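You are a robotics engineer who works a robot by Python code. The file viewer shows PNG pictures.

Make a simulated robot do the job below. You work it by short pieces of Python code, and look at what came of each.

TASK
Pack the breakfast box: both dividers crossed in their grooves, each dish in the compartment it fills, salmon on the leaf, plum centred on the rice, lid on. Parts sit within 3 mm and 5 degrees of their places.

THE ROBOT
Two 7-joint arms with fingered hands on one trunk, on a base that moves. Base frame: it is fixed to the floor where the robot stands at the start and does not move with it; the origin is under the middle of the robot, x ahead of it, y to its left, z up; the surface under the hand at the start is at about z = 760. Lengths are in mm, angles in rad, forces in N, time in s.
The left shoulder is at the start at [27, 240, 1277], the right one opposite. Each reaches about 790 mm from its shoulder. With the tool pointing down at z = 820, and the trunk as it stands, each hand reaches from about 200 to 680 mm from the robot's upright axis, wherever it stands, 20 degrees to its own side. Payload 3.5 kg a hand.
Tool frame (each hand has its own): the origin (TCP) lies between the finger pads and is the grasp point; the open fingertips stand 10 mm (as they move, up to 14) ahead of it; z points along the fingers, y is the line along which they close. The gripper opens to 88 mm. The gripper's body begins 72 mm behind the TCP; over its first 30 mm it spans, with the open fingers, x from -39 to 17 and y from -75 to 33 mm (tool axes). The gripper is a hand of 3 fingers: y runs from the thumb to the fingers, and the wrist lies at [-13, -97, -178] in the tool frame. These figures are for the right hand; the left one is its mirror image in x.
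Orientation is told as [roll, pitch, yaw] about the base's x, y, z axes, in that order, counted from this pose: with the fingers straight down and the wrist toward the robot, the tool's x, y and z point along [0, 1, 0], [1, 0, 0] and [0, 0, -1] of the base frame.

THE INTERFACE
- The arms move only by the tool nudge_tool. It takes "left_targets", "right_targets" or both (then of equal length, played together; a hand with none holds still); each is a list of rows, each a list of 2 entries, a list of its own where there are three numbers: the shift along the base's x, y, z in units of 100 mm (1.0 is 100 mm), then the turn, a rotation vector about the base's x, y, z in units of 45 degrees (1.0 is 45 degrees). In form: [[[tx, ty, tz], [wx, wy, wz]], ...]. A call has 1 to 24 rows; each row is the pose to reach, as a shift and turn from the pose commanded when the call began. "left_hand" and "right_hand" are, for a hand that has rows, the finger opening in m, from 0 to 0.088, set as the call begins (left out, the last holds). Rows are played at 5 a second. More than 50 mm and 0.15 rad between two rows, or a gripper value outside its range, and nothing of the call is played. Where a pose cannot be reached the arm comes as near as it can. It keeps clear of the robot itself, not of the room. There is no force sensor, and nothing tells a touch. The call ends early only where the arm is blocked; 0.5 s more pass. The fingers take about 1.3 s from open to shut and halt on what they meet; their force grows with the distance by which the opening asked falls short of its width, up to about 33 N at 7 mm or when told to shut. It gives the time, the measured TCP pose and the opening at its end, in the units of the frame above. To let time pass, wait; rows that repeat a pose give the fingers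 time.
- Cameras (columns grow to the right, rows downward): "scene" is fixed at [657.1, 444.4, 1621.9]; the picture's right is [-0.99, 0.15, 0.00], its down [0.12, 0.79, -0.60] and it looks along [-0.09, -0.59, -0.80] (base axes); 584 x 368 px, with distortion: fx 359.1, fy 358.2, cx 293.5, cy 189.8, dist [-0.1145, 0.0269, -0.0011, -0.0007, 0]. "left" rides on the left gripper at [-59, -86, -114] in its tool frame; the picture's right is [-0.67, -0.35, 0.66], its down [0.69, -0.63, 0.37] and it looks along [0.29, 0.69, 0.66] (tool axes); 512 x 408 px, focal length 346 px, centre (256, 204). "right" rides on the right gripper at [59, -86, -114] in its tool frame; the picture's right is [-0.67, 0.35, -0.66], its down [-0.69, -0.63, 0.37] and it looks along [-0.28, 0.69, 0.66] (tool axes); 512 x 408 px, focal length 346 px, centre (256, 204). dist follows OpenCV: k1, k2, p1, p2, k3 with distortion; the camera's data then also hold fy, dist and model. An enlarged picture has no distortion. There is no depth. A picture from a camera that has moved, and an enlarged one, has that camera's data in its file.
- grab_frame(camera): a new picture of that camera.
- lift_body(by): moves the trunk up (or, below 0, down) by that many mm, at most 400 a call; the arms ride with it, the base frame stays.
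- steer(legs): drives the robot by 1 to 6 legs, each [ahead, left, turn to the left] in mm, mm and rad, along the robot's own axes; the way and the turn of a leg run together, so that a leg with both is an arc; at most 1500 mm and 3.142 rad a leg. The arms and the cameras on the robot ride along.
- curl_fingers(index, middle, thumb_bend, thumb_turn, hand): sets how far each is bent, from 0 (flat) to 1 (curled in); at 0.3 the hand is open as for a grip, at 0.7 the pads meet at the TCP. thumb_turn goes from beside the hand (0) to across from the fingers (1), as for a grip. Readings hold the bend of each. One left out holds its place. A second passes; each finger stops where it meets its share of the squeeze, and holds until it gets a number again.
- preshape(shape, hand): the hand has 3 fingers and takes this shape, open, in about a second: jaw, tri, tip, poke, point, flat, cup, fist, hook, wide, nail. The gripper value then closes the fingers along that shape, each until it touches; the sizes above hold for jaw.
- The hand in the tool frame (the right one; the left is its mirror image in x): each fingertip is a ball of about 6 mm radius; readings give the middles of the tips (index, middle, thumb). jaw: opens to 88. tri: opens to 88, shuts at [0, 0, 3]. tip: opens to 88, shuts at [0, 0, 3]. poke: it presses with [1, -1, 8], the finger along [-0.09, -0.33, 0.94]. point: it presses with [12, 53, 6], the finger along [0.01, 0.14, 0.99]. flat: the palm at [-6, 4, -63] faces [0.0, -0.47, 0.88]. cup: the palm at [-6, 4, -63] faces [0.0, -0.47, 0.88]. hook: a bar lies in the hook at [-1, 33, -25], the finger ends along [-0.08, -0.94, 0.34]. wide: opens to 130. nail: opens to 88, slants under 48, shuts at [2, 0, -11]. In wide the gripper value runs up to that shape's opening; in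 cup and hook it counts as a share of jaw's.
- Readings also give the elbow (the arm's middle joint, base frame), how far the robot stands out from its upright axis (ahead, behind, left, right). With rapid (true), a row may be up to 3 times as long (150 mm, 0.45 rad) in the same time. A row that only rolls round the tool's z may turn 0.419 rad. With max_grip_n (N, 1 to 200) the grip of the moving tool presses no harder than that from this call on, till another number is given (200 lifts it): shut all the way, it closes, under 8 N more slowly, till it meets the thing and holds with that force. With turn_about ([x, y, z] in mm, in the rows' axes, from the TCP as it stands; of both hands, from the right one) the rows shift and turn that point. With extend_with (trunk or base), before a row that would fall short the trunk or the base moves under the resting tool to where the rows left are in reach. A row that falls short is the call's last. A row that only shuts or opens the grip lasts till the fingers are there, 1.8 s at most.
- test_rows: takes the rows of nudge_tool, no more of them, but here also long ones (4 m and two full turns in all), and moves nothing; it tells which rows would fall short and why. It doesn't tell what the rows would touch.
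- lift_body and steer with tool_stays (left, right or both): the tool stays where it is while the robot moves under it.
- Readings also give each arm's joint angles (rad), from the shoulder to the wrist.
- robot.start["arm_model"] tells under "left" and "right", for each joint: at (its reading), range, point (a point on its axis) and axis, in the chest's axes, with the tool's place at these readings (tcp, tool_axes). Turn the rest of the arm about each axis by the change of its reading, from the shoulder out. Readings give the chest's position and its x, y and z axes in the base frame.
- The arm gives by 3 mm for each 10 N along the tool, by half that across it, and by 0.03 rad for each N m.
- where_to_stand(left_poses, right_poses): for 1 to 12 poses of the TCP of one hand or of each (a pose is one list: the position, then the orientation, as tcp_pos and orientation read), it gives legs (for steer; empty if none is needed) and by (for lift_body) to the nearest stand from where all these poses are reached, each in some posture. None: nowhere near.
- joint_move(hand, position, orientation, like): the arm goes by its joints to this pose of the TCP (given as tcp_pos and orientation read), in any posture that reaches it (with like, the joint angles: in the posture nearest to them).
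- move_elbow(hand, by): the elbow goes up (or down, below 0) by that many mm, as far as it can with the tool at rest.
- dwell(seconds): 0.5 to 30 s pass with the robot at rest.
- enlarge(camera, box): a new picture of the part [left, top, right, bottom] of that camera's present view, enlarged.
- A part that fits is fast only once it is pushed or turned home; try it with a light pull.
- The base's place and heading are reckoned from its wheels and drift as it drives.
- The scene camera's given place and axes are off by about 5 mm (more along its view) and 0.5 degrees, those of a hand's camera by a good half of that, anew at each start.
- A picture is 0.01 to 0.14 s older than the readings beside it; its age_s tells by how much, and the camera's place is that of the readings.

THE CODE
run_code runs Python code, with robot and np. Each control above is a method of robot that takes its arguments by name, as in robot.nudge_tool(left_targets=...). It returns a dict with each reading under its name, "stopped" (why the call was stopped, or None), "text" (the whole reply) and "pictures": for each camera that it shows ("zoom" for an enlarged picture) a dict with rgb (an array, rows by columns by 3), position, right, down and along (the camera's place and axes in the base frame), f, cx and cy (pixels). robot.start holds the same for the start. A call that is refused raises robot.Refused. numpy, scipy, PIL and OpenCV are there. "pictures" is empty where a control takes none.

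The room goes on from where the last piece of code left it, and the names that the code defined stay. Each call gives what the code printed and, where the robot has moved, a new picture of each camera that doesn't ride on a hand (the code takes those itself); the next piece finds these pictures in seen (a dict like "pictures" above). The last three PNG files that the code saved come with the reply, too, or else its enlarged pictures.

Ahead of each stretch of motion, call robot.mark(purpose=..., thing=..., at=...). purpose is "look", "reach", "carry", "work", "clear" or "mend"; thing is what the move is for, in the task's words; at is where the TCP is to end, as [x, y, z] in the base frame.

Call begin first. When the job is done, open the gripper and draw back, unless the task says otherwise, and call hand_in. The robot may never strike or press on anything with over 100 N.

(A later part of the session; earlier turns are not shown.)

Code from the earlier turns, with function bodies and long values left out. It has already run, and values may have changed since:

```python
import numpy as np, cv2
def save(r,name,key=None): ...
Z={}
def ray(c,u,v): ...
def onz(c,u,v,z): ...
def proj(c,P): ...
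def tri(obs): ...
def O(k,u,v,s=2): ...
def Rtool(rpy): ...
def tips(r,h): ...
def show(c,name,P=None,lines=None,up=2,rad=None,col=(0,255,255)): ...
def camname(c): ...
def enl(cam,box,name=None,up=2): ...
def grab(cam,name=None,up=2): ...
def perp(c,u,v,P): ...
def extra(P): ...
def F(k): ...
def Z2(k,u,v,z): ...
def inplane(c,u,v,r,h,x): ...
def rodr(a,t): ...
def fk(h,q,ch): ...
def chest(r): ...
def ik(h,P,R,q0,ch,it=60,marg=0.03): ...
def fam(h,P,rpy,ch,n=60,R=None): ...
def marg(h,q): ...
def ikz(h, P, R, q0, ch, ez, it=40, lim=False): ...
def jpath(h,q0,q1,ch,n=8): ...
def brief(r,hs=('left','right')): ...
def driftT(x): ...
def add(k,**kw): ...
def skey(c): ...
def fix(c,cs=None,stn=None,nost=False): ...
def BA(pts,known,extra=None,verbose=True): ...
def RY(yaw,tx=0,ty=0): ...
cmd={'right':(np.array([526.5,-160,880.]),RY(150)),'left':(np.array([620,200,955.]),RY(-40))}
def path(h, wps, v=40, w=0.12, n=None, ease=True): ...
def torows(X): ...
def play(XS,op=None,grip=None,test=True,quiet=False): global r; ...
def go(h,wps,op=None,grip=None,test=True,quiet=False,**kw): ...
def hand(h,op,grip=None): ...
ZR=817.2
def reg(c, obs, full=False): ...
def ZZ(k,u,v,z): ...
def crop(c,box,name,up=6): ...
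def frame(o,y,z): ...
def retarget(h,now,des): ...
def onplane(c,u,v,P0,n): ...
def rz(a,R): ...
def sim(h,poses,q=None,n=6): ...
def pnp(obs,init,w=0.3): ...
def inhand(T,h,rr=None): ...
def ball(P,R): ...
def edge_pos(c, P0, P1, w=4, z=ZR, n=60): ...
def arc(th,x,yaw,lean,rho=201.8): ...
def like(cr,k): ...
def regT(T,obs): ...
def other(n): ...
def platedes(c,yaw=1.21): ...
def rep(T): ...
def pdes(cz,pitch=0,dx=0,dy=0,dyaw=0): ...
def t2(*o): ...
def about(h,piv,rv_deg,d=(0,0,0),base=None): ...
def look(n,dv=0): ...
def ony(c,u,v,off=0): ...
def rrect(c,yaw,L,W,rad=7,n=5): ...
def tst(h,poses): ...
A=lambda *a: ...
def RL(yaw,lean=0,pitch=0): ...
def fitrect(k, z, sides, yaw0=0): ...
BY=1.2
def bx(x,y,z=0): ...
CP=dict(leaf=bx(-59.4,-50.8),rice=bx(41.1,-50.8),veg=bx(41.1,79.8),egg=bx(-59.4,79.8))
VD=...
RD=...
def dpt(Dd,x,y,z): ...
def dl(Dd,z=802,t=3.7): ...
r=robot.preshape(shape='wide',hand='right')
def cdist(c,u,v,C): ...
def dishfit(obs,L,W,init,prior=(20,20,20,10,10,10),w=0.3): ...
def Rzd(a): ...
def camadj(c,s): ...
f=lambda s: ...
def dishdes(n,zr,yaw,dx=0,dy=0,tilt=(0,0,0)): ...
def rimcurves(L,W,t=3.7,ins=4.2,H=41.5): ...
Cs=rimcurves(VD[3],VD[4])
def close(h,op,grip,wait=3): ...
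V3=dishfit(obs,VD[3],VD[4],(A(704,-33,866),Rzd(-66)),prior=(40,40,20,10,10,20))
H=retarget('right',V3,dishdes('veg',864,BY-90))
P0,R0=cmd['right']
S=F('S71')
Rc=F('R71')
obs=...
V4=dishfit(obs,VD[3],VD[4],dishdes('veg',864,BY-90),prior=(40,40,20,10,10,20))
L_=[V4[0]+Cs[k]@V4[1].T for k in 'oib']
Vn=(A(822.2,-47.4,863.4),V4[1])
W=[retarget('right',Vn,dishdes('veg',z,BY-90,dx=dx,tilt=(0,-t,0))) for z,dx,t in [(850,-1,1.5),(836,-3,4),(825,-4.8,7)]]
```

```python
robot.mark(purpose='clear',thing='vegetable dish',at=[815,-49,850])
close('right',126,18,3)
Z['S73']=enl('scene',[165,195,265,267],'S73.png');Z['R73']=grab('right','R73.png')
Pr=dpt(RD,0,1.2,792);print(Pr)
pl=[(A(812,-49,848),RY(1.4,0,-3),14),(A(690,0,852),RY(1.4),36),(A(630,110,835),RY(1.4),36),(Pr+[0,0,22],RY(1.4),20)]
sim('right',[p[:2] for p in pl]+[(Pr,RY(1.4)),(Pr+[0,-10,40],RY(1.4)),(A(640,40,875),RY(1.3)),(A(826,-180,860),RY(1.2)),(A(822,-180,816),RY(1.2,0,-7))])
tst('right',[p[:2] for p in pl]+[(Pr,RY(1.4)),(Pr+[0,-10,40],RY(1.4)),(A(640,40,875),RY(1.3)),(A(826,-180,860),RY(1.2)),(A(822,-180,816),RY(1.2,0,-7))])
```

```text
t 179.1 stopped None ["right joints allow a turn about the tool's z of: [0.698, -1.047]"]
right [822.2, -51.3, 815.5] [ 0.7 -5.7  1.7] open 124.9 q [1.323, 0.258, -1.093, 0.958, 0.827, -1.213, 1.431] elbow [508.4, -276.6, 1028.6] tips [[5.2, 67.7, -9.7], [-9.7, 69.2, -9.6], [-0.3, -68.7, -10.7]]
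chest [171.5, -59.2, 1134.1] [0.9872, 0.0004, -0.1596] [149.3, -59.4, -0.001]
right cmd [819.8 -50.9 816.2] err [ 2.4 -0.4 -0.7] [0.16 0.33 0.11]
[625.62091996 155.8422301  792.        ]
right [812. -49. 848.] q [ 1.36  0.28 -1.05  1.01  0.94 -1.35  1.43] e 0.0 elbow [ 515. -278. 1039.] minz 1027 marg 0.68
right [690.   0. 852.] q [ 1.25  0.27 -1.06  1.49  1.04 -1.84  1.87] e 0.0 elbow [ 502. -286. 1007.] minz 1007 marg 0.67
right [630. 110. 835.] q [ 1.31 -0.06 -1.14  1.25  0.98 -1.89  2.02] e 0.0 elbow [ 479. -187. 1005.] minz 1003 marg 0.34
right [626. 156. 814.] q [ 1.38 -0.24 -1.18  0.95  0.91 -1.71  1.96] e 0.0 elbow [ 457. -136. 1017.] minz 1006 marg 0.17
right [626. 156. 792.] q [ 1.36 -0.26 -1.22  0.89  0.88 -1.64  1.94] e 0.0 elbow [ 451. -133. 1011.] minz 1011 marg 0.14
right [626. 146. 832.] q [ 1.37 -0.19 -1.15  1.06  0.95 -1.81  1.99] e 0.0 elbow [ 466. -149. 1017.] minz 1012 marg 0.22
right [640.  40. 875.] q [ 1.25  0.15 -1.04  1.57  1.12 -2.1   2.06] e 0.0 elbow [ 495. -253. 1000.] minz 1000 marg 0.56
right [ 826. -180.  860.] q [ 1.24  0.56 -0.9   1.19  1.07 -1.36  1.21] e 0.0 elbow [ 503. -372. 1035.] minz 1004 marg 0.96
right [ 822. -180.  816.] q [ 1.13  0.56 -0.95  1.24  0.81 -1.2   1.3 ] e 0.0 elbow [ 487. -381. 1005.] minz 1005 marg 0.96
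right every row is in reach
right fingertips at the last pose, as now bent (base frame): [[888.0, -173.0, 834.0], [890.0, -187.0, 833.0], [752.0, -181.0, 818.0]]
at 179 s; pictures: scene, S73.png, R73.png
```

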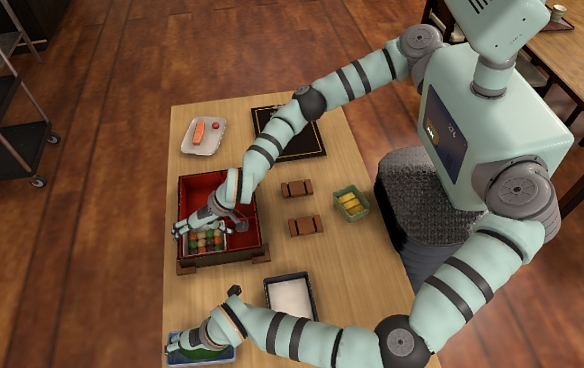

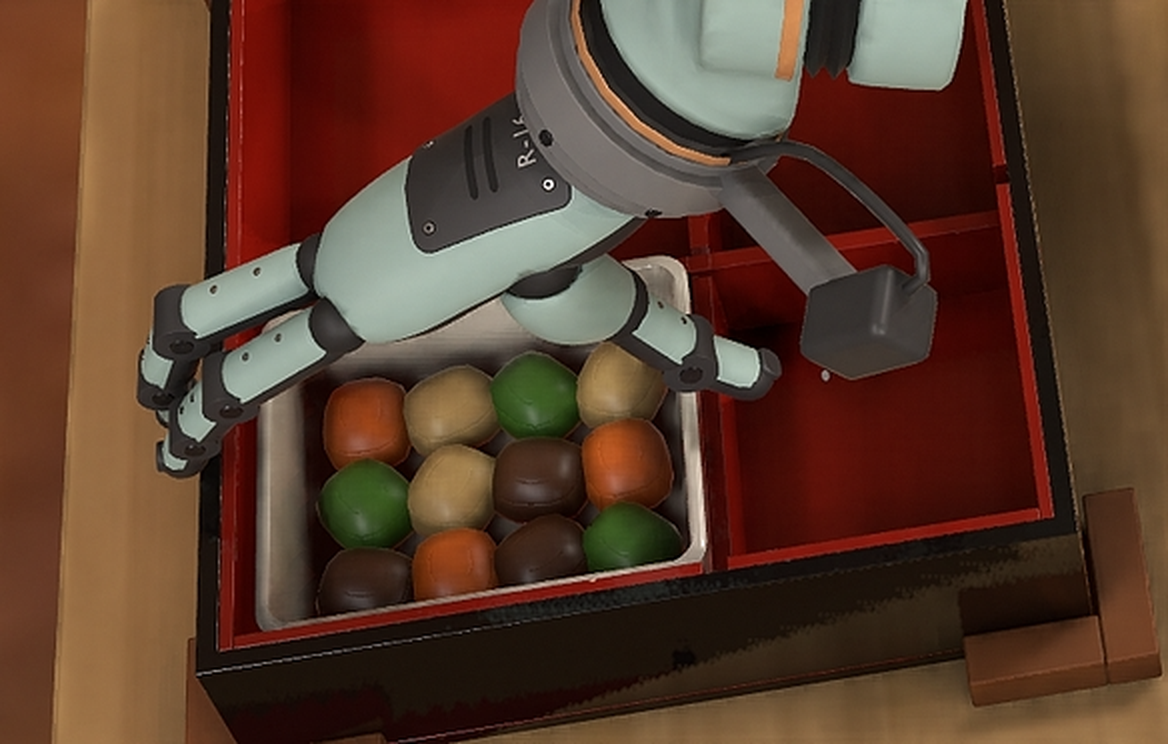

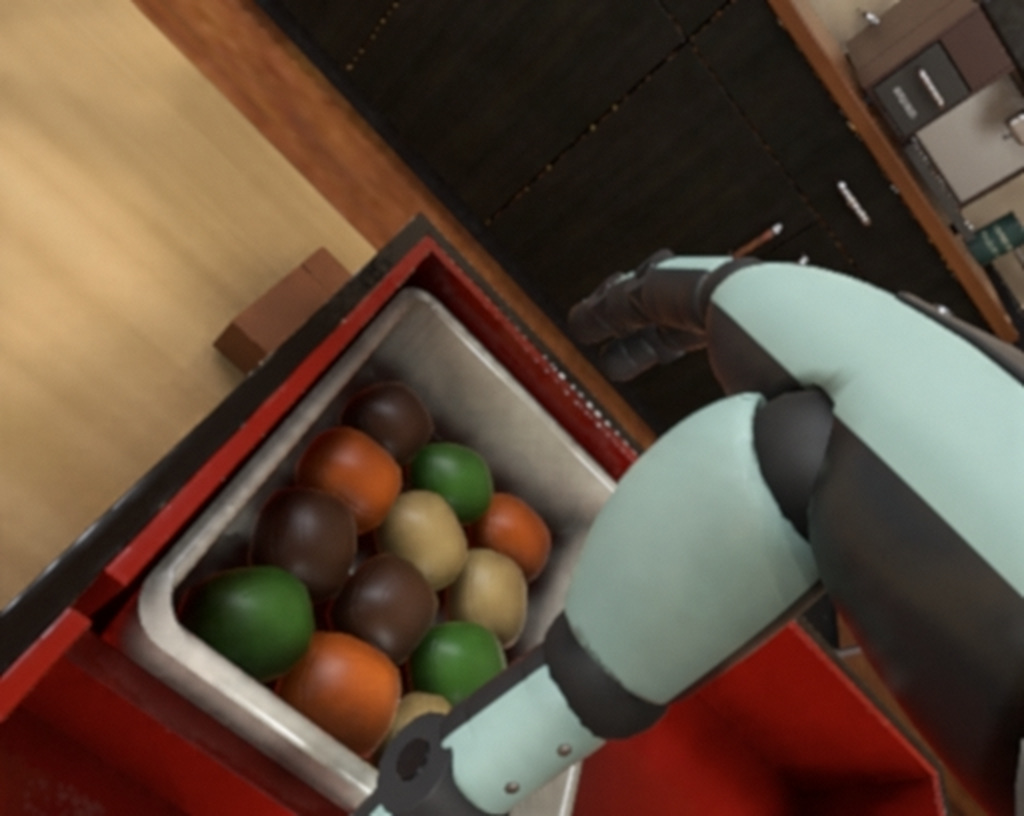

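```python
robot.mark(purpose='reach',thing='rice dish',at=[float(x) for x in Pr])
go('right',pl,op=129)
Z['S74']=enl('scene',[235,255,345,345],'S74.png');Z['R74']=grab('right',None);Z['S74v']=enl('scene',[172,210,252,262],'S74v.png')
show(F('R74'),'b.png',P=tips(r,'right'),rad=6,lines=dl(RD))
```

```text
t 182.2 stopped None ["right joints allow a turn about the tool's z of: [0.0, -1.745]"]
right [625.7, 156.8, 814.7] [-0.2  0.   1.2] open 129.7 q [1.522, -0.197, -1.381, 0.963, 1.121, -1.632, 2.061] elbow [468.7, -135.3, 1051.1] tips [[4.8, 70.0, -12.8], [-8.7, 70.3, -10.9], [-0.8, -71.0, -13.1]]
chest [170.9, -57.7, 1134.8] [0.9873, 0.0002, -0.1588] [149.2, -59.4, -0.001]
right cmd [625.6 155.8 814. ] err [0.1 1.  0.7] [-0.23 -0.01 -0.2 ]
at 182 s; pictures: scene, S74.png, S74v.png, b.png
```

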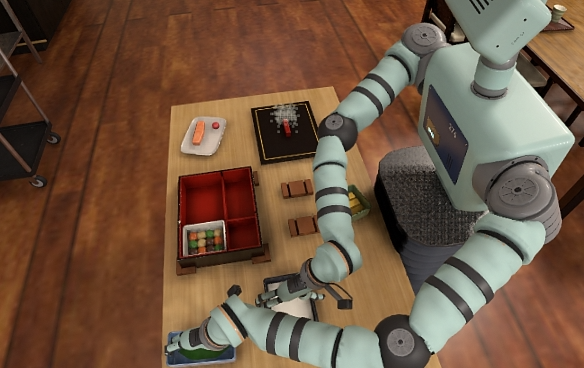

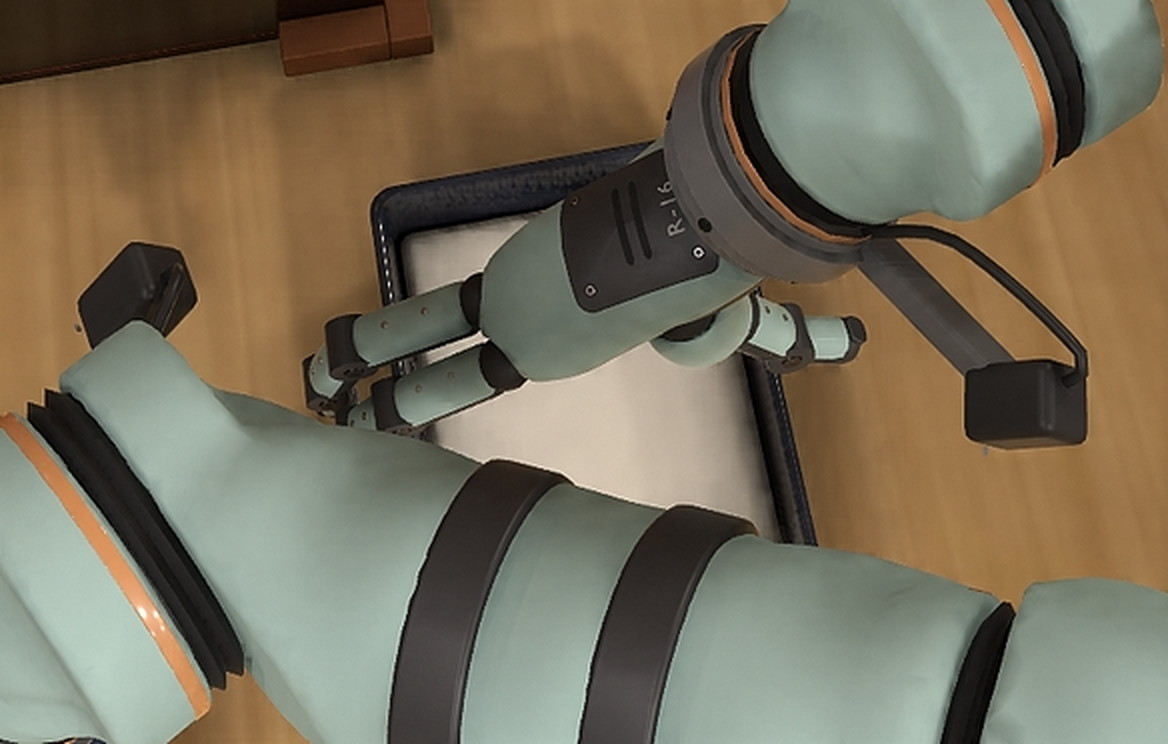

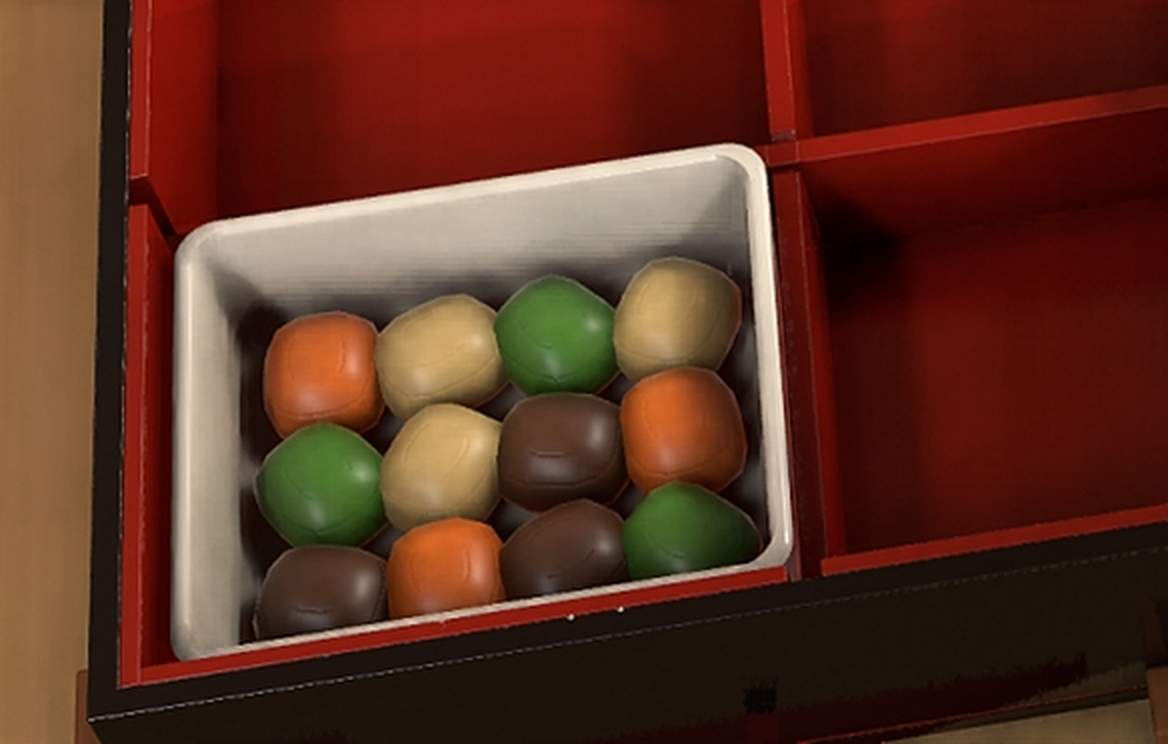

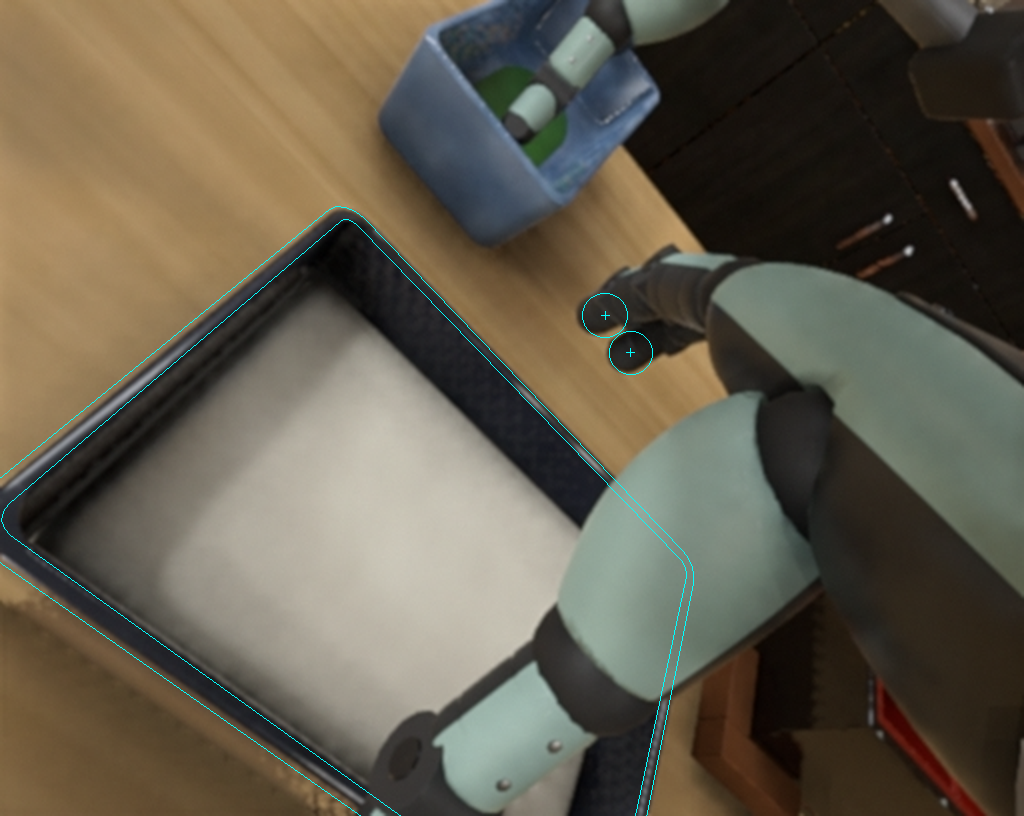

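```python
S=F('S74v')
Vf=dishfit([(S,'o',[(220,221),(720,144),(766,175),(792,535),(176,260),(171,630)]),(S,'i',[(220,645),(745,563),(772,530),(750,180)])],VD[3],VD[4],dishdes('veg',807.5,BY-90),prior=(40,40,.01,.01,.01,20));print('want',CP['veg'],ZZ('S74v',141,667,ZR),ZZ('S74v',782,152,798.3))
Pg=A(625.5,155.0,790.8)
go('right',[(Pg,RY(1.5),9)],quiet=True);brief(r,['right'])
close('right',95,22,6);print(tips(r,'right'))
robot.mark(purpose='carry',thing='rice dish',at=[822,-180,816])
go('right',[(Pg+[0,0,11],RY(1.5),4)]);print(tips(r,'right'))
Z['S75']=enl('scene',[235,255,345,345],'S75.png');Z['R75']=grab('right','R75.png')
```

```text
dish [821.8 -51.4 807.5] rpy [  0.     0.   -88.79] res 0.74 0.38
want [823.21978098 -48.956768     0.        ] [878.97979525   0.08304227 817.2       ] [ 765.63680796 -101.6778666   798.3       ]
t 183.2 stopped None ["right joints allow a turn about the tool's z of: [0.0, -1.745]"]
right [625.5, 154.6, 790.5] [-0.1  0.   1.2] open 129.7 q [1.527, -0.215, -1.478, 0.908, 1.131, -1.529, 2.061] elbow [468.2, -130.1, 1046.9] tips [[4.8, 70.0, -12.8], [-8.7, 70.3, -10.9], [-0.8, -71.0, -13.1]]
chest [170.8, -57.9, 1135.2] [0.9874, 0.0002, -0.1583] [149.2, -59.4, -0.001]
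t 184.9 stopped None ["right joints allow a turn about the tool's z of: [0.0, -1.745]"]
right [625.5, 155.1, 791.9] [-0.1  0.1  1.3] open 116.6 q [1.529, -0.215, -1.475, 0.908, 1.136, -1.531, 2.059] elbow [466.1, -132.7, 1046.2] tips [[5.6, 60.3, -5.4], [-8.3, 59.2, -3.9], [0.2, -65.2, -7.8]]
chest [170.4, -58.0, 1135.2] [0.9874, 0.0003, -0.1579] [149.2, -59.4, -0.001]
right cmd [625.5 155.  790.8] err [0.  0.1 1.1] [-0.12  0.05 -0.24]
[[685.66733793 162.03604191 797.22848652]
 [684.87197355 148.11220367 795.75739024]
 [560.31886524 153.88143542 799.76478049]]
t 186.0 stopped None ["right joints allow a turn about the tool's z of: [0.0, -1.745]"]
right [625.4, 155.8, 801.7] [-0.1  0.   1.3] open 108.1 q [1.595, -0.19, -1.525, 0.951, 1.216, -1.529, 2.1] elbow [469.0, -133.0, 1061.6] tips [[5.5, 57.4, -3.0], [-8.5, 58.3, -1.8], [0.5, -61.2, -4.8]]
chest [171.5, -58.0, 1133.9] [0.9871, 0.0003, -0.16] [149.3, -59.4, -0.001]
right cmd [625.5 155.  801.8] err [-0.1  0.8 -0.1] [-0.11 -0.   -0.24]
[[682.66498777 162.56735474 804.68899401]
 [683.87279732 148.58816958 803.51699639]
 [564.20359953 154.96318428 806.4989904 ]]
at 186 s; pictures: scene, S75.png, R75.png
```

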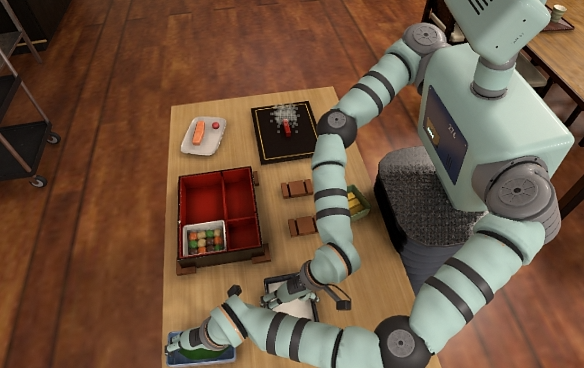

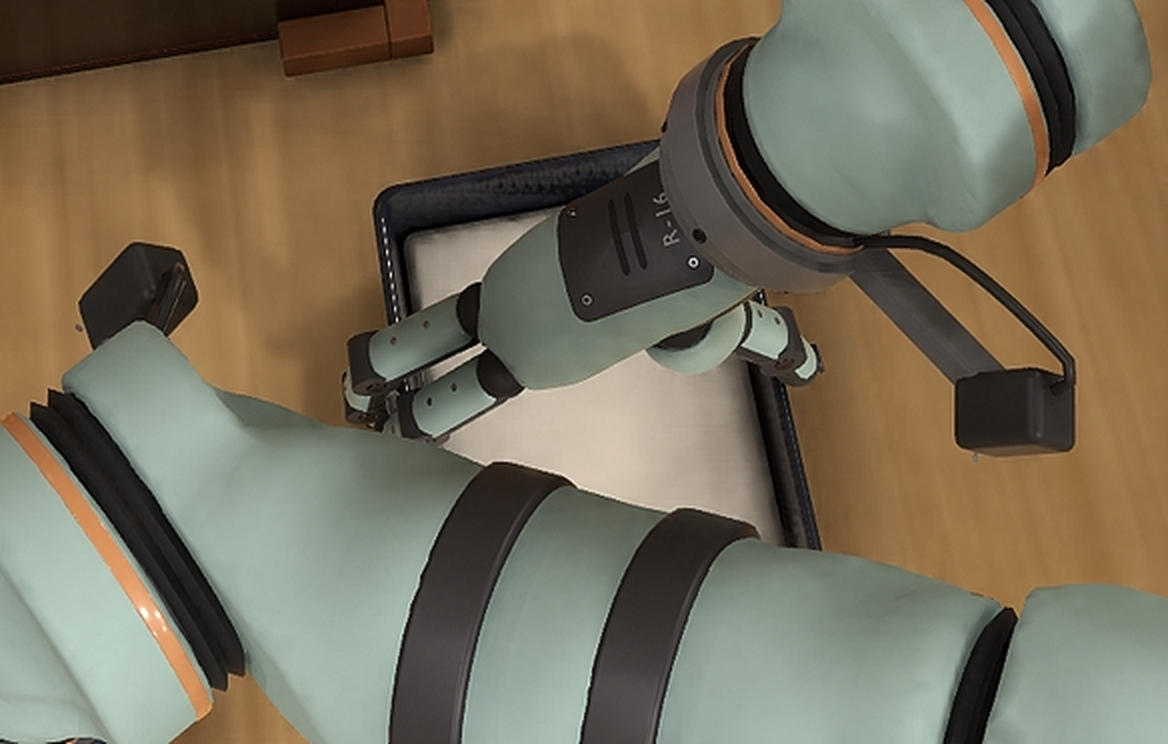

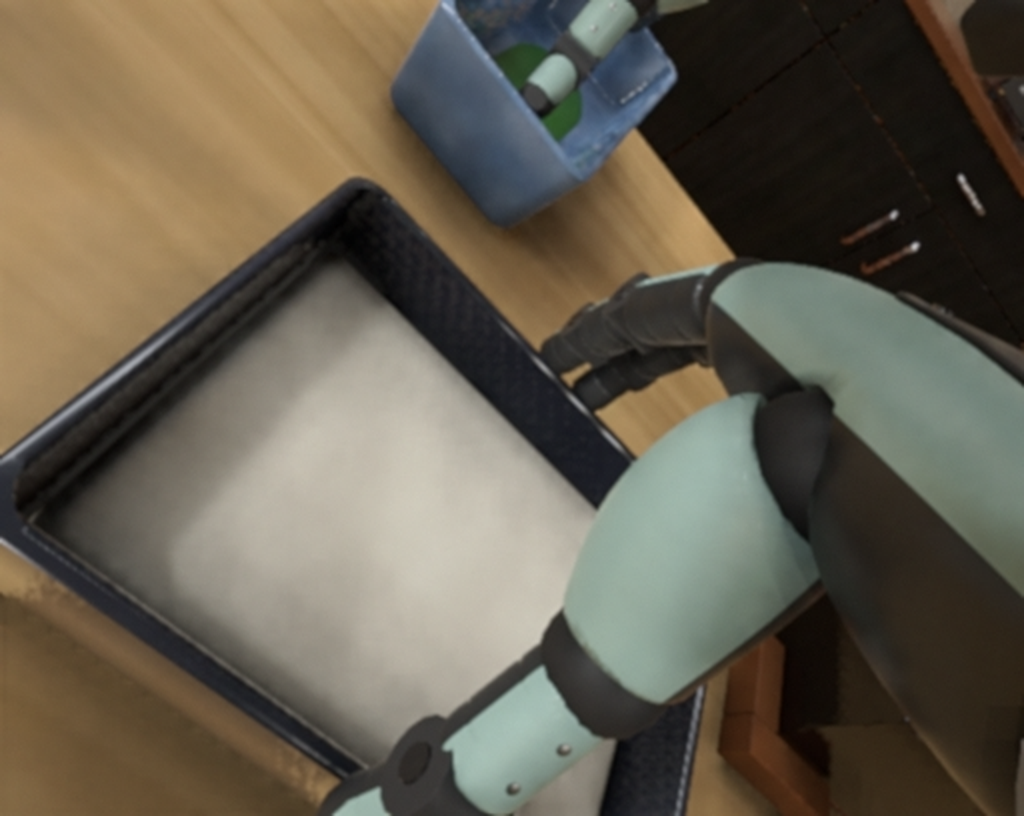

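```python
print(r['right_bend'],r['right_opening'])
def toolcam(k,h='right'):
    # the hand picture in tool axes
    c=F(k);raw=Z[k];A0=np.array([raw['right'],raw['down'],raw['along']],float).T
    c0=Z['R75'];Rt=Rtool(r['right_orientation']);B=Rt.T@np.array([c0['right'],c0['down'],c0['along']],float).T;p=(np.array(c0['position'])-np.array(r['right_tcp_pos']))@Rt
    f0=F('R75');d=dict(c);d['position']=(f0['position']-np.array(r['right_tcp_pos']))@Rt
    for a in('right','down','along'): d[a]=f0[a]@Rt
    return d
for k,uv,tip in [('R47',(478,541),(0.7,-7.2,3.1)),('R57',(425,660),(-.4,-34.7,3.7)),('R71',(405,762),(.7,-61.2,-3.6)),('R67',(400,760),(.4,-58.7,-3.4)),('R74',(403,758),(-.8,-71,-13.1))]:
    c=toolcam(k)
    for x in (7,9):
        p=onplane(c,uv[0],uv[1],[x,0,0],[1,0,0]);d=np.array(tip)-p;print(k,x,p.round(1),'len',np.hypot(d[1],d[2]).round(1),'lean out',np.degrees(np.arctan2(-d[1],d[2])).round(0))
show(F('R1'),'a.png');show(F('R0'),'b.png')
```

```text
[0.25, 0.25, 0.0, 1.0] 108.1
R47 7 [  7. -11.  -9.] len 12.7 lean out -18.0
R47 9 [  9.  -13.9 -13. ] len 17.4 lean out -23.0
R57 7 [  7.  -37.6 -11.1] len 15.1 lean out -11.0
R57 9 [  9.  -39.4 -15. ] len 19.3 lean out -14.0
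R71 7 [  7.  -55.  -19.4] len 17.0 lean out 21.0
R71 9 [  9.  -56.2 -23. ] len 20.0 lean out 15.0
R67 7 [  7.  -54.6 -17.8] len 15.0 lean out 16.0
R67 9 [  9.  -55.8 -21.5] len 18.3 lean out 9.0
R74 7 [  7.  -54.4 -18.4] len 17.5 lean out 72.0
R74 9 [  9.  -55.6 -22. ] len 17.8 lean out 60.0
at 186 s; pictures: a.png, b.png
```

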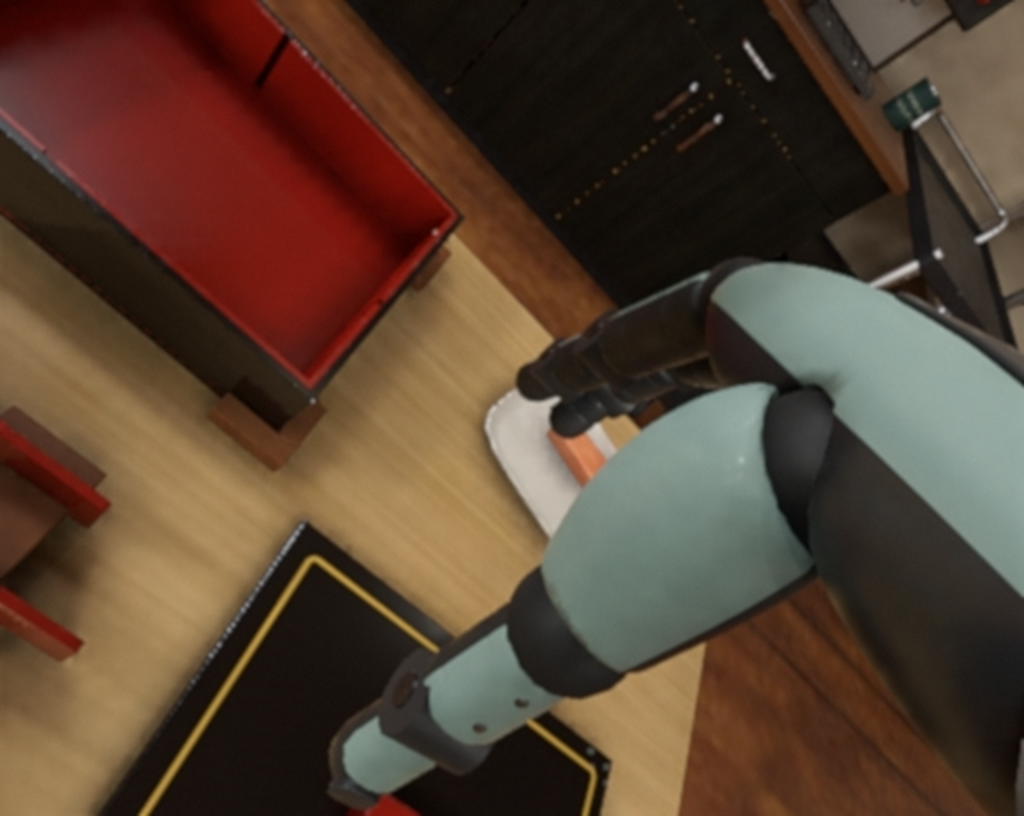

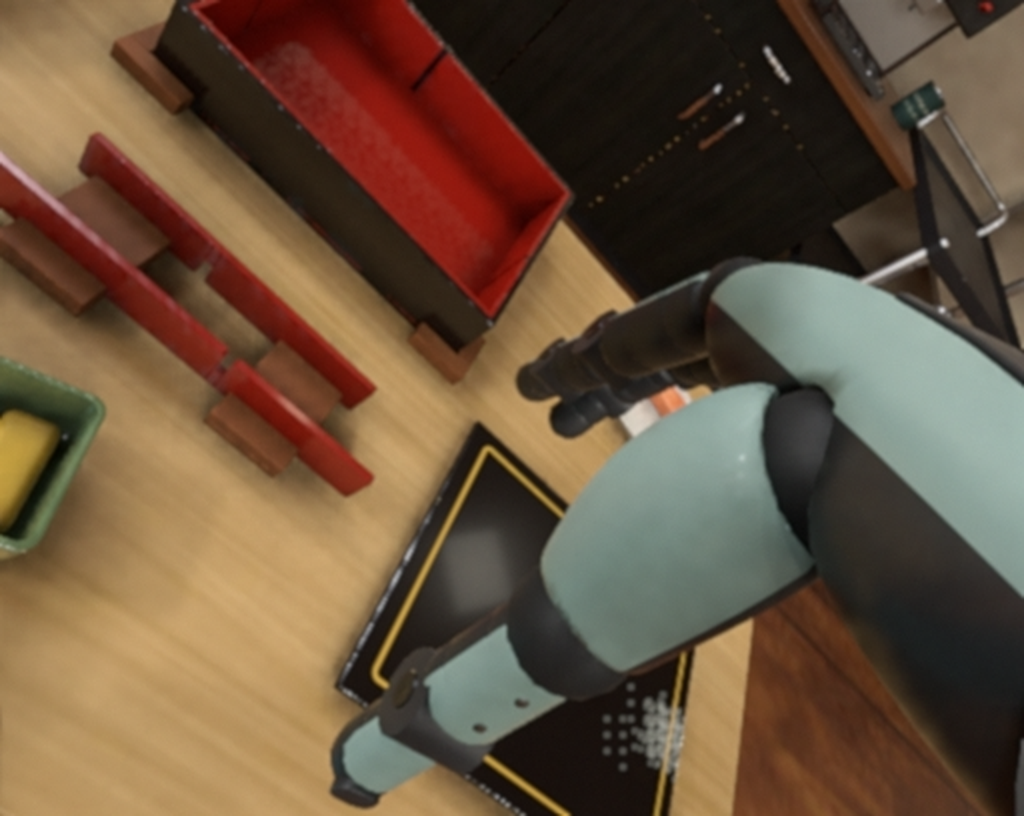

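```python
robot.mark(purpose='mend',thing='rice dish',at=[618,155,791])
Rr=RL(1.4,0,3)
go('right',[(A(624,155,812),RL(1.4,0,1),6),(A(614.5,155,816),Rr,8)],quiet=True);brief(r,['right'])
r=robot.curl_fingers(index=0.12,middle=0.12,hand='right');brief(r,['right']);print(r['right_bend'],r['right_shape']);print(tips(r,'right'))
Z['S76']=enl('scene',[235,255,345,345],None);Z['R76']=grab('right',None)
show(F('S76'),'a.png',P=tips(r,'right'),rad=6,lines=dl(RD));show(F('R76'),'b.png',P=tips(r,'right'),rad=6,lines=dl(RD))
```

```text
t 187.2 stopped None ["right joints allow a turn about the tool's z of: [0.175, -1.745]"]
right [613.1, 155.1, 815.5] [-0.3  3.   1.3] open 93.8 q [1.611, -0.166, -1.477, 1.005, 1.29, -1.593, 2.1] elbow [473.0, -134.8, 1070.8] tips [[4.6, 53.2, -0.4], [-9.3, 54.5, 0.6], [-0.2, -53.7, -0.3]]
chest [171.3, -58.1, 1134.0] [0.9872, 0.0003, -0.1598] [149.2, -59.4, -0.001]
t 188.5 stopped None []
right [612.9, 155.4, 815.8] [-0.2  3.1  1.3] open 106.9 q [1.613, -0.168, -1.475, 1.004, 1.29, -1.593, 2.1] elbow [476.8, -138.3, 1070.0] tips [[7.2, 67.0, -6.5], [-9.1, 75.1, -3.9], [0.1, -54.3, -0.8]]
chest [171.3, -58.1, 1134.0] [0.9872, 0.0002, -0.1598] [149.2, -59.4, -0.001]
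[0.13, 0.12, 0.15, 1.0] fingers
[[679.96764064 164.17068181 818.64547353]
 [688.29202222 148.04759176 815.67720151]
 [558.73426323 154.25719482 819.52920324]]
at 188 s; pictures: scene, a.png, b.png
```

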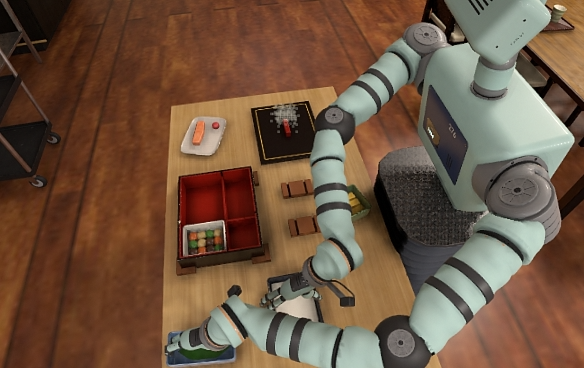

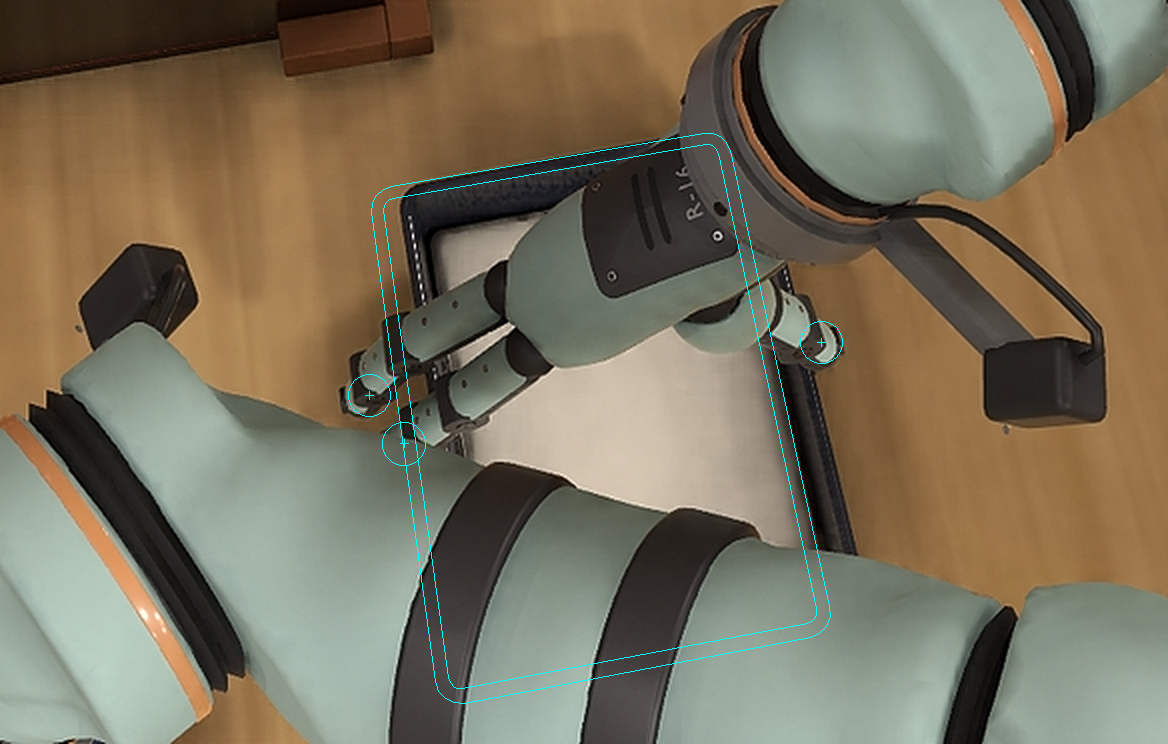

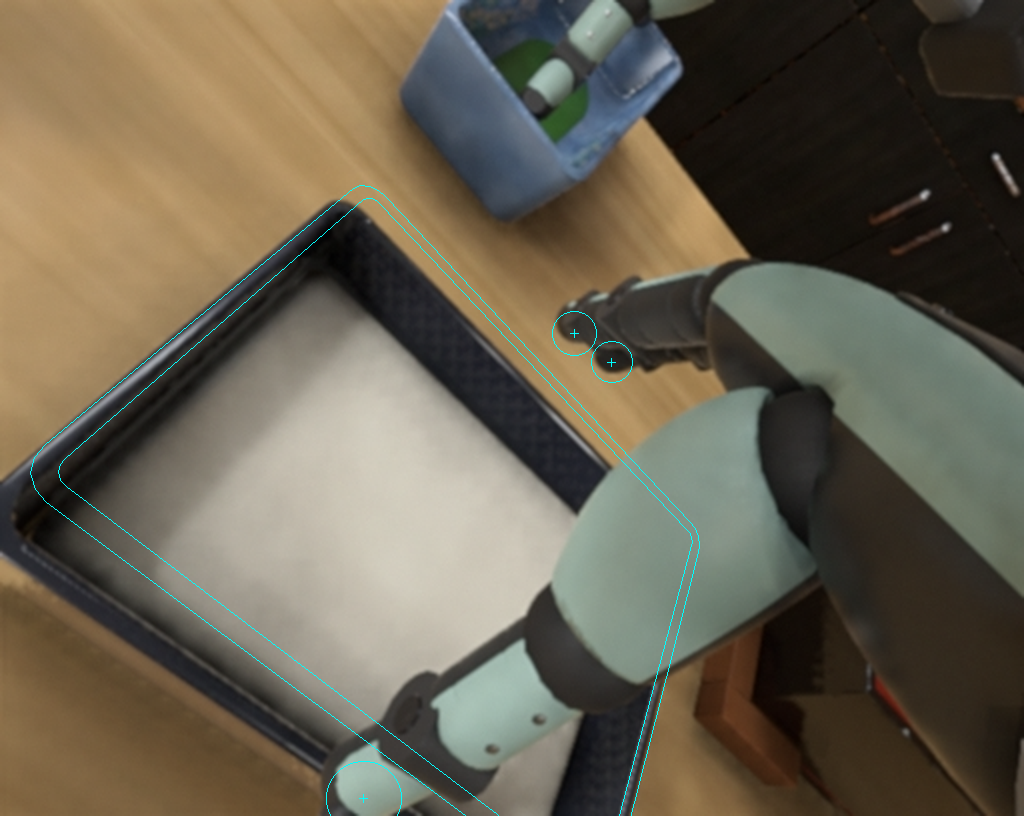

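```python
def toolcam(k):
    c=F(k);d=dict(c);Rt=Rtool(r['right_orientation']);f0=F('R76');d['position']=(f0['position']-np.array(r['right_tcp_pos']))@Rt
    for a in('right','down','along'): d[a]=f0[a]@Rt
    return d
for k,uv,tip in [('R76',(410,712),(0.1,-54.3,-.8)),('R1',(404,690),(0,-50,1)),('R75',(413,763),(.5,-61.2,-4.8)),('R67',(400,760),(.4,-58.7,-3.4))]:
    c=toolcam(k)
    for x in (8,):
        p=onplane(c,uv[0],uv[1],[x,0,0],[1,0,0]);d=np.array(tip)-p;print(k,x,p.round(1),'len',np.hypot(d[1],d[2]).round(1),'lean out',np.degrees(np.arctan2(-d[1],d[2])).round(0))
Z['R76b']=enl('right',[260,120,380,216],'R76b.png')
Z['S76b']=enl('scene',[250,275,330,326],'S76b.png')
```

```text
R76 8 [  8.  -45.5 -17.1] len 18.6 lean out 28.0
R1 8 [  8.  -41.3 -12. ] len 15.7 lean out 34.0
R75 8 [  8.  -53.5 -24.3] len 21.0 lean out 22.0
R67 8 [  8.  -53.  -20.6] len 18.2 lean out 18.0
at 188 s; pictures: R76b.png, S76b.png
```

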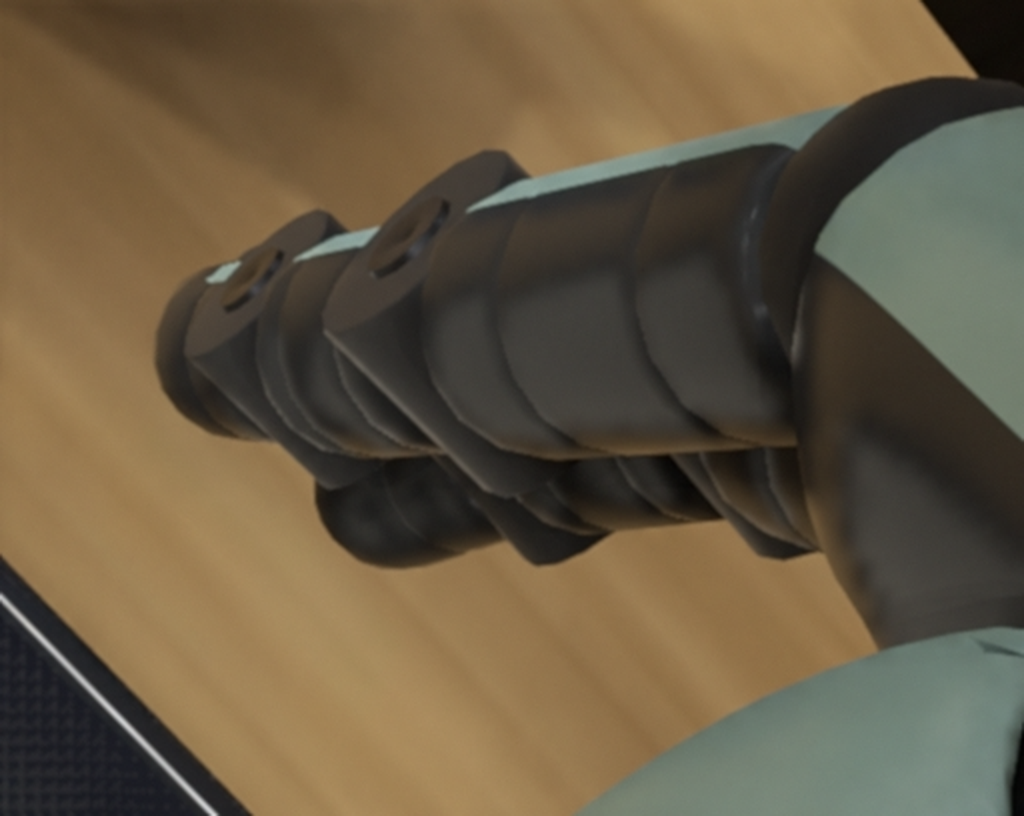

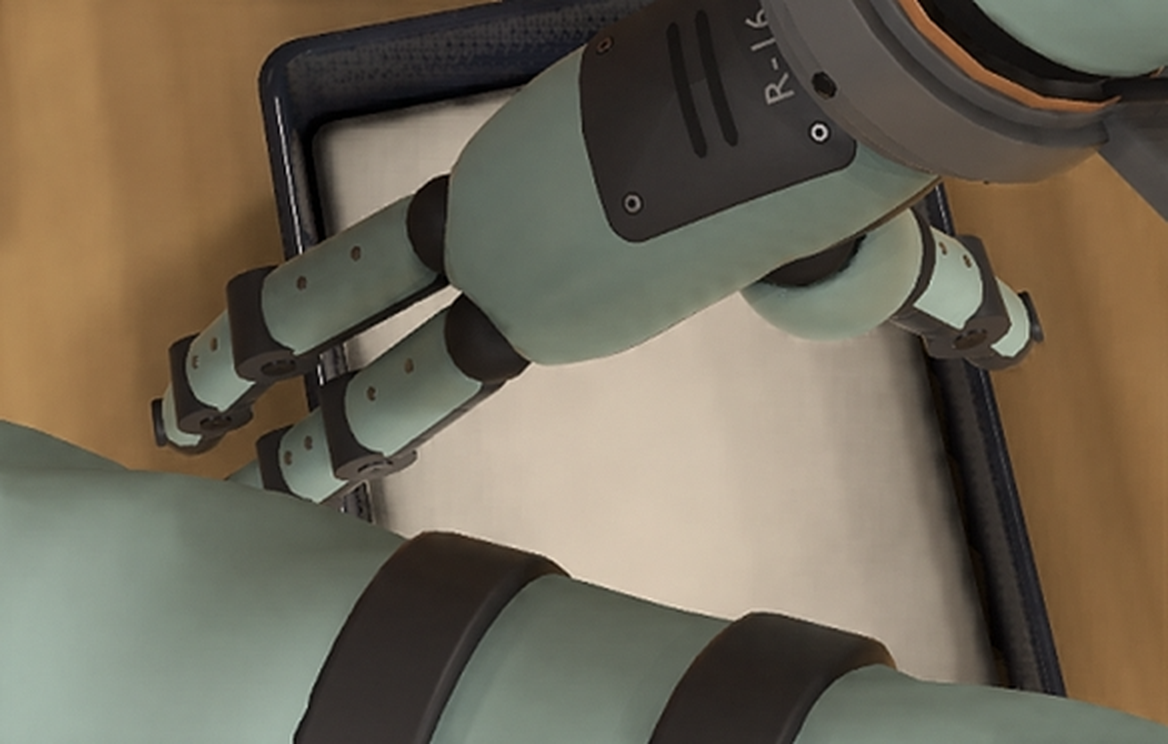

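```python
S=F('S76b');Rc=F('R76')
obs=[(S,'o',[(300,38),(490,3),(259,90),(285,255),(945,190),(1060,690),(1005,440)]),(Rc,'o',[(328,205),(20,470),(358,206),(608,468),(10,560),(315,785)])]
R0_=dishfit(obs,RD[3],RD[4],(A(616,154.6,802),Rzd(1.4)),prior=(40,40,.01,.01,.01,20))
r=robot.preshape(shape='wide',hand='right')
RD[0],RD[1]=R0_[0][:2];RD[2]=np.degrees(np.arctan2(R0_[1][1,0],R0_[1][0,0]))
Pg=dpt(RD,-3.5,1.2,792.6);Rr=RL(RD[2],0,2);print(Pg)
go('right',[(Pg+[0.7,0,0],Rr,8)]);print(tips(r,'right'))
```

```text
dish [616.3 154.4 802. ] rpy [0.   0.   1.92] res 1.44 0.53
[612.72791566 155.4366707  792.6       ]
t 190.5 stopped None ["right joints allow a turn about the tool's z of: [0.0, -1.745]"]
right [613.4, 154.3, 793.1] [0.  2.1 1.9] open 129.4 q [1.569, -0.188, -1.515, 0.969, 1.223, -1.536, 2.093] elbow [473.2, -133.1, 1057.1] tips [[5.6, 71.1, -12.1], [-9.2, 71.2, -10.8], [-0.4, -70.8, -13.4]]
chest [171.3, -58.2, 1134.0] [0.9872, 0.0003, -0.1598] [149.3, -59.4, -0.001]
right cmd [613.4 155.4 792.6] err [-0.  -1.1  0.5] [-0.    0.06 -0.03]
[[684.66574916 162.25567437 802.63311288]
 [685.20717691 147.46548572 801.33035597]
 [543.1796264  151.58166824 809.03956723]]
at 190 s; pictures: scene
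```

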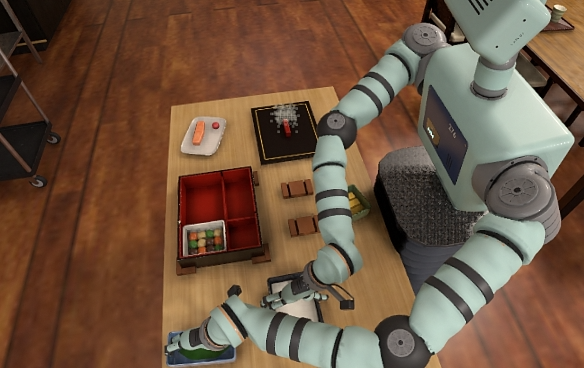

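```python
close('right',92,22,7);print(tips(r,'right'),r['right_bend'])
Z['R77']=grab('right','R77.png');Z['S77']=enl('scene',[250,275,330,326],'S77.png')
```

```text
t 192.6 stopped None ["right joints allow a turn about the tool's z of: [0.0, -1.745]"]
right [613.7, 153.7, 794.3] [-0.1  1.8  1.9] open 107.4 q [1.573, -0.187, -1.515, 0.972, 1.223, -1.538, 2.093] elbow [470.9, -133.6, 1055.9] tips [[4.0, 58.8, -2.9], [-9.0, 57.6, -1.8], [-0.2, -60.0, -4.8]]
chest [171.1, -58.5, 1134.0] [0.9872, 0.0003, -0.1595] [149.2, -59.4, -0.001]
right cmd [613.4 155.4 792.6] err [ 0.3 -1.7  1.7] [-0.05 -0.17 -0.03]
[[672.3984337  159.64283033 795.31323704]
 [671.59390016 146.60809528 794.26518753]
 [553.92330461 151.53134644 801.01741245]] [0.25, 0.25, 0.0, 1.0]
at 193 s; pictures: scene, R77.png, S77.png
```

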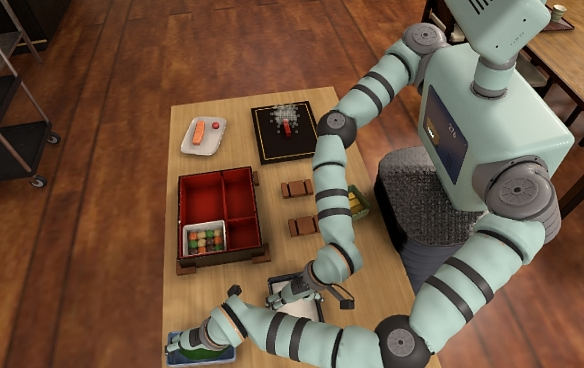

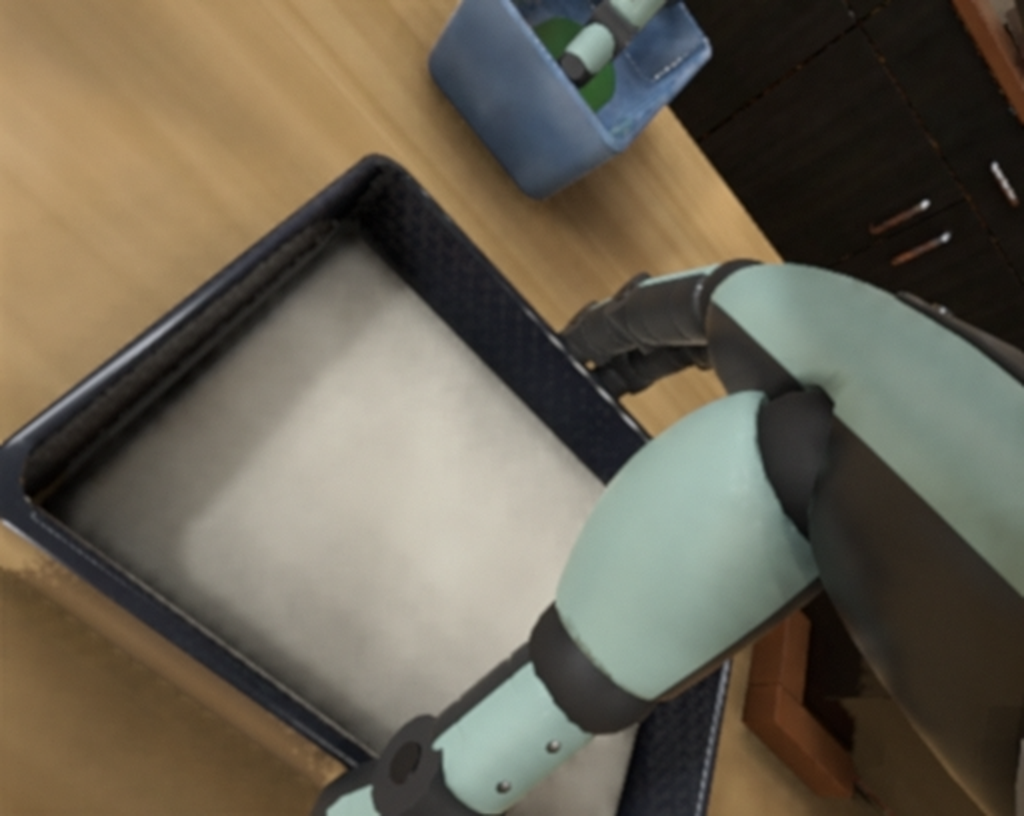

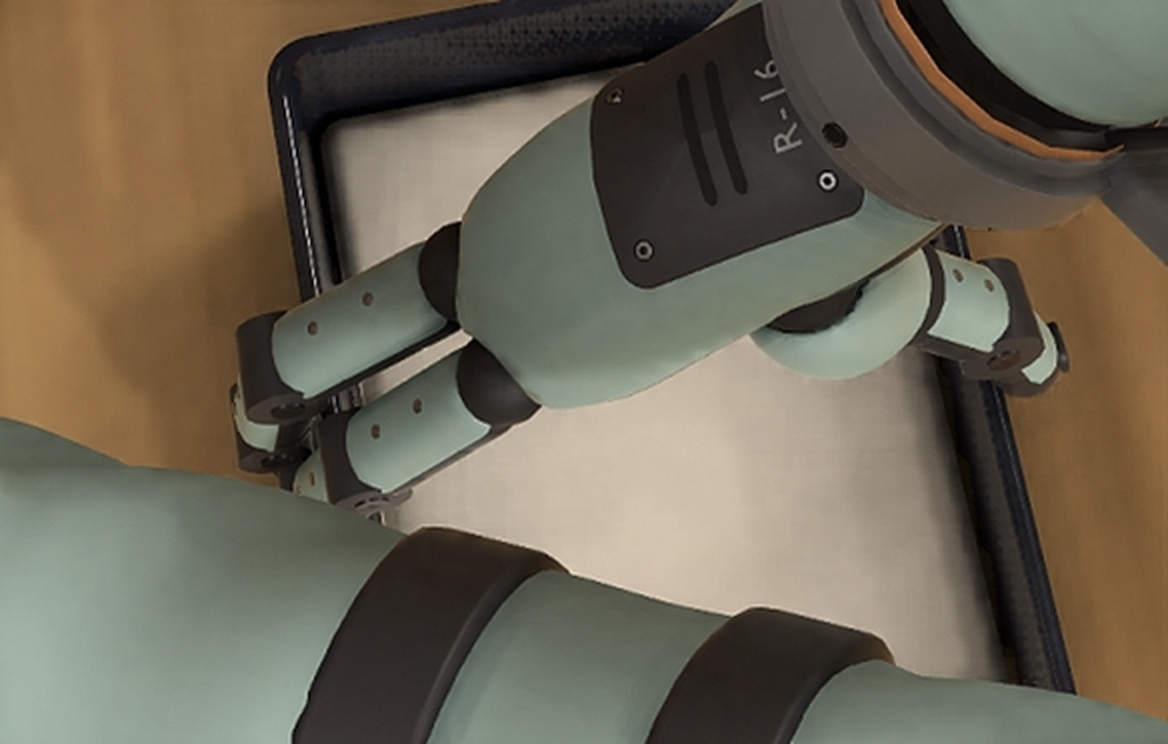

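```python
robot.mark(purpose='carry',thing='rice dish',at=[822,-180,816])
P0,R0=cmd['right']
go('right',[(P0+[0,0,14],R0,3.5)]);print(tips(r,'right'),r['right_bend'])
Z['R78']=grab('right','R78.png');Z['S78']=enl('scene',[250,275,330,326],'S78.png')
```

```text
t 193.9 stopped None ["right joints allow a turn about the tool's z of: [0.0, -1.745]"]
right [613.7, 154.5, 806.6] [0.  2.1 1.8] open 106.8 q [1.588, -0.176, -1.492, 1.0, 1.246, -1.573, 2.105] elbow [476.7, -133.2, 1064.0] tips [[4.0, 58.8, -2.9], [-9.0, 57.6, -1.8], [-0.2, -61.3, -3.1]]
chest [171.4, -58.0, 1134.0] [0.9871, 0.0002, -0.1599] [149.2, -59.4, -0.001]
right cmd [613.4 155.4 806.6] err [ 0.3 -0.9  0. ] [-0.    0.12 -0.09]
[[672.40891601 160.38137571 807.32291154]
 [671.58561036 147.34836209 806.26805428]
 [552.59433054 152.34384842 811.96546082]] [0.25, 0.25, 0.0, 1.0]
at 194 s; pictures: scene, R78.png, S78.png
```

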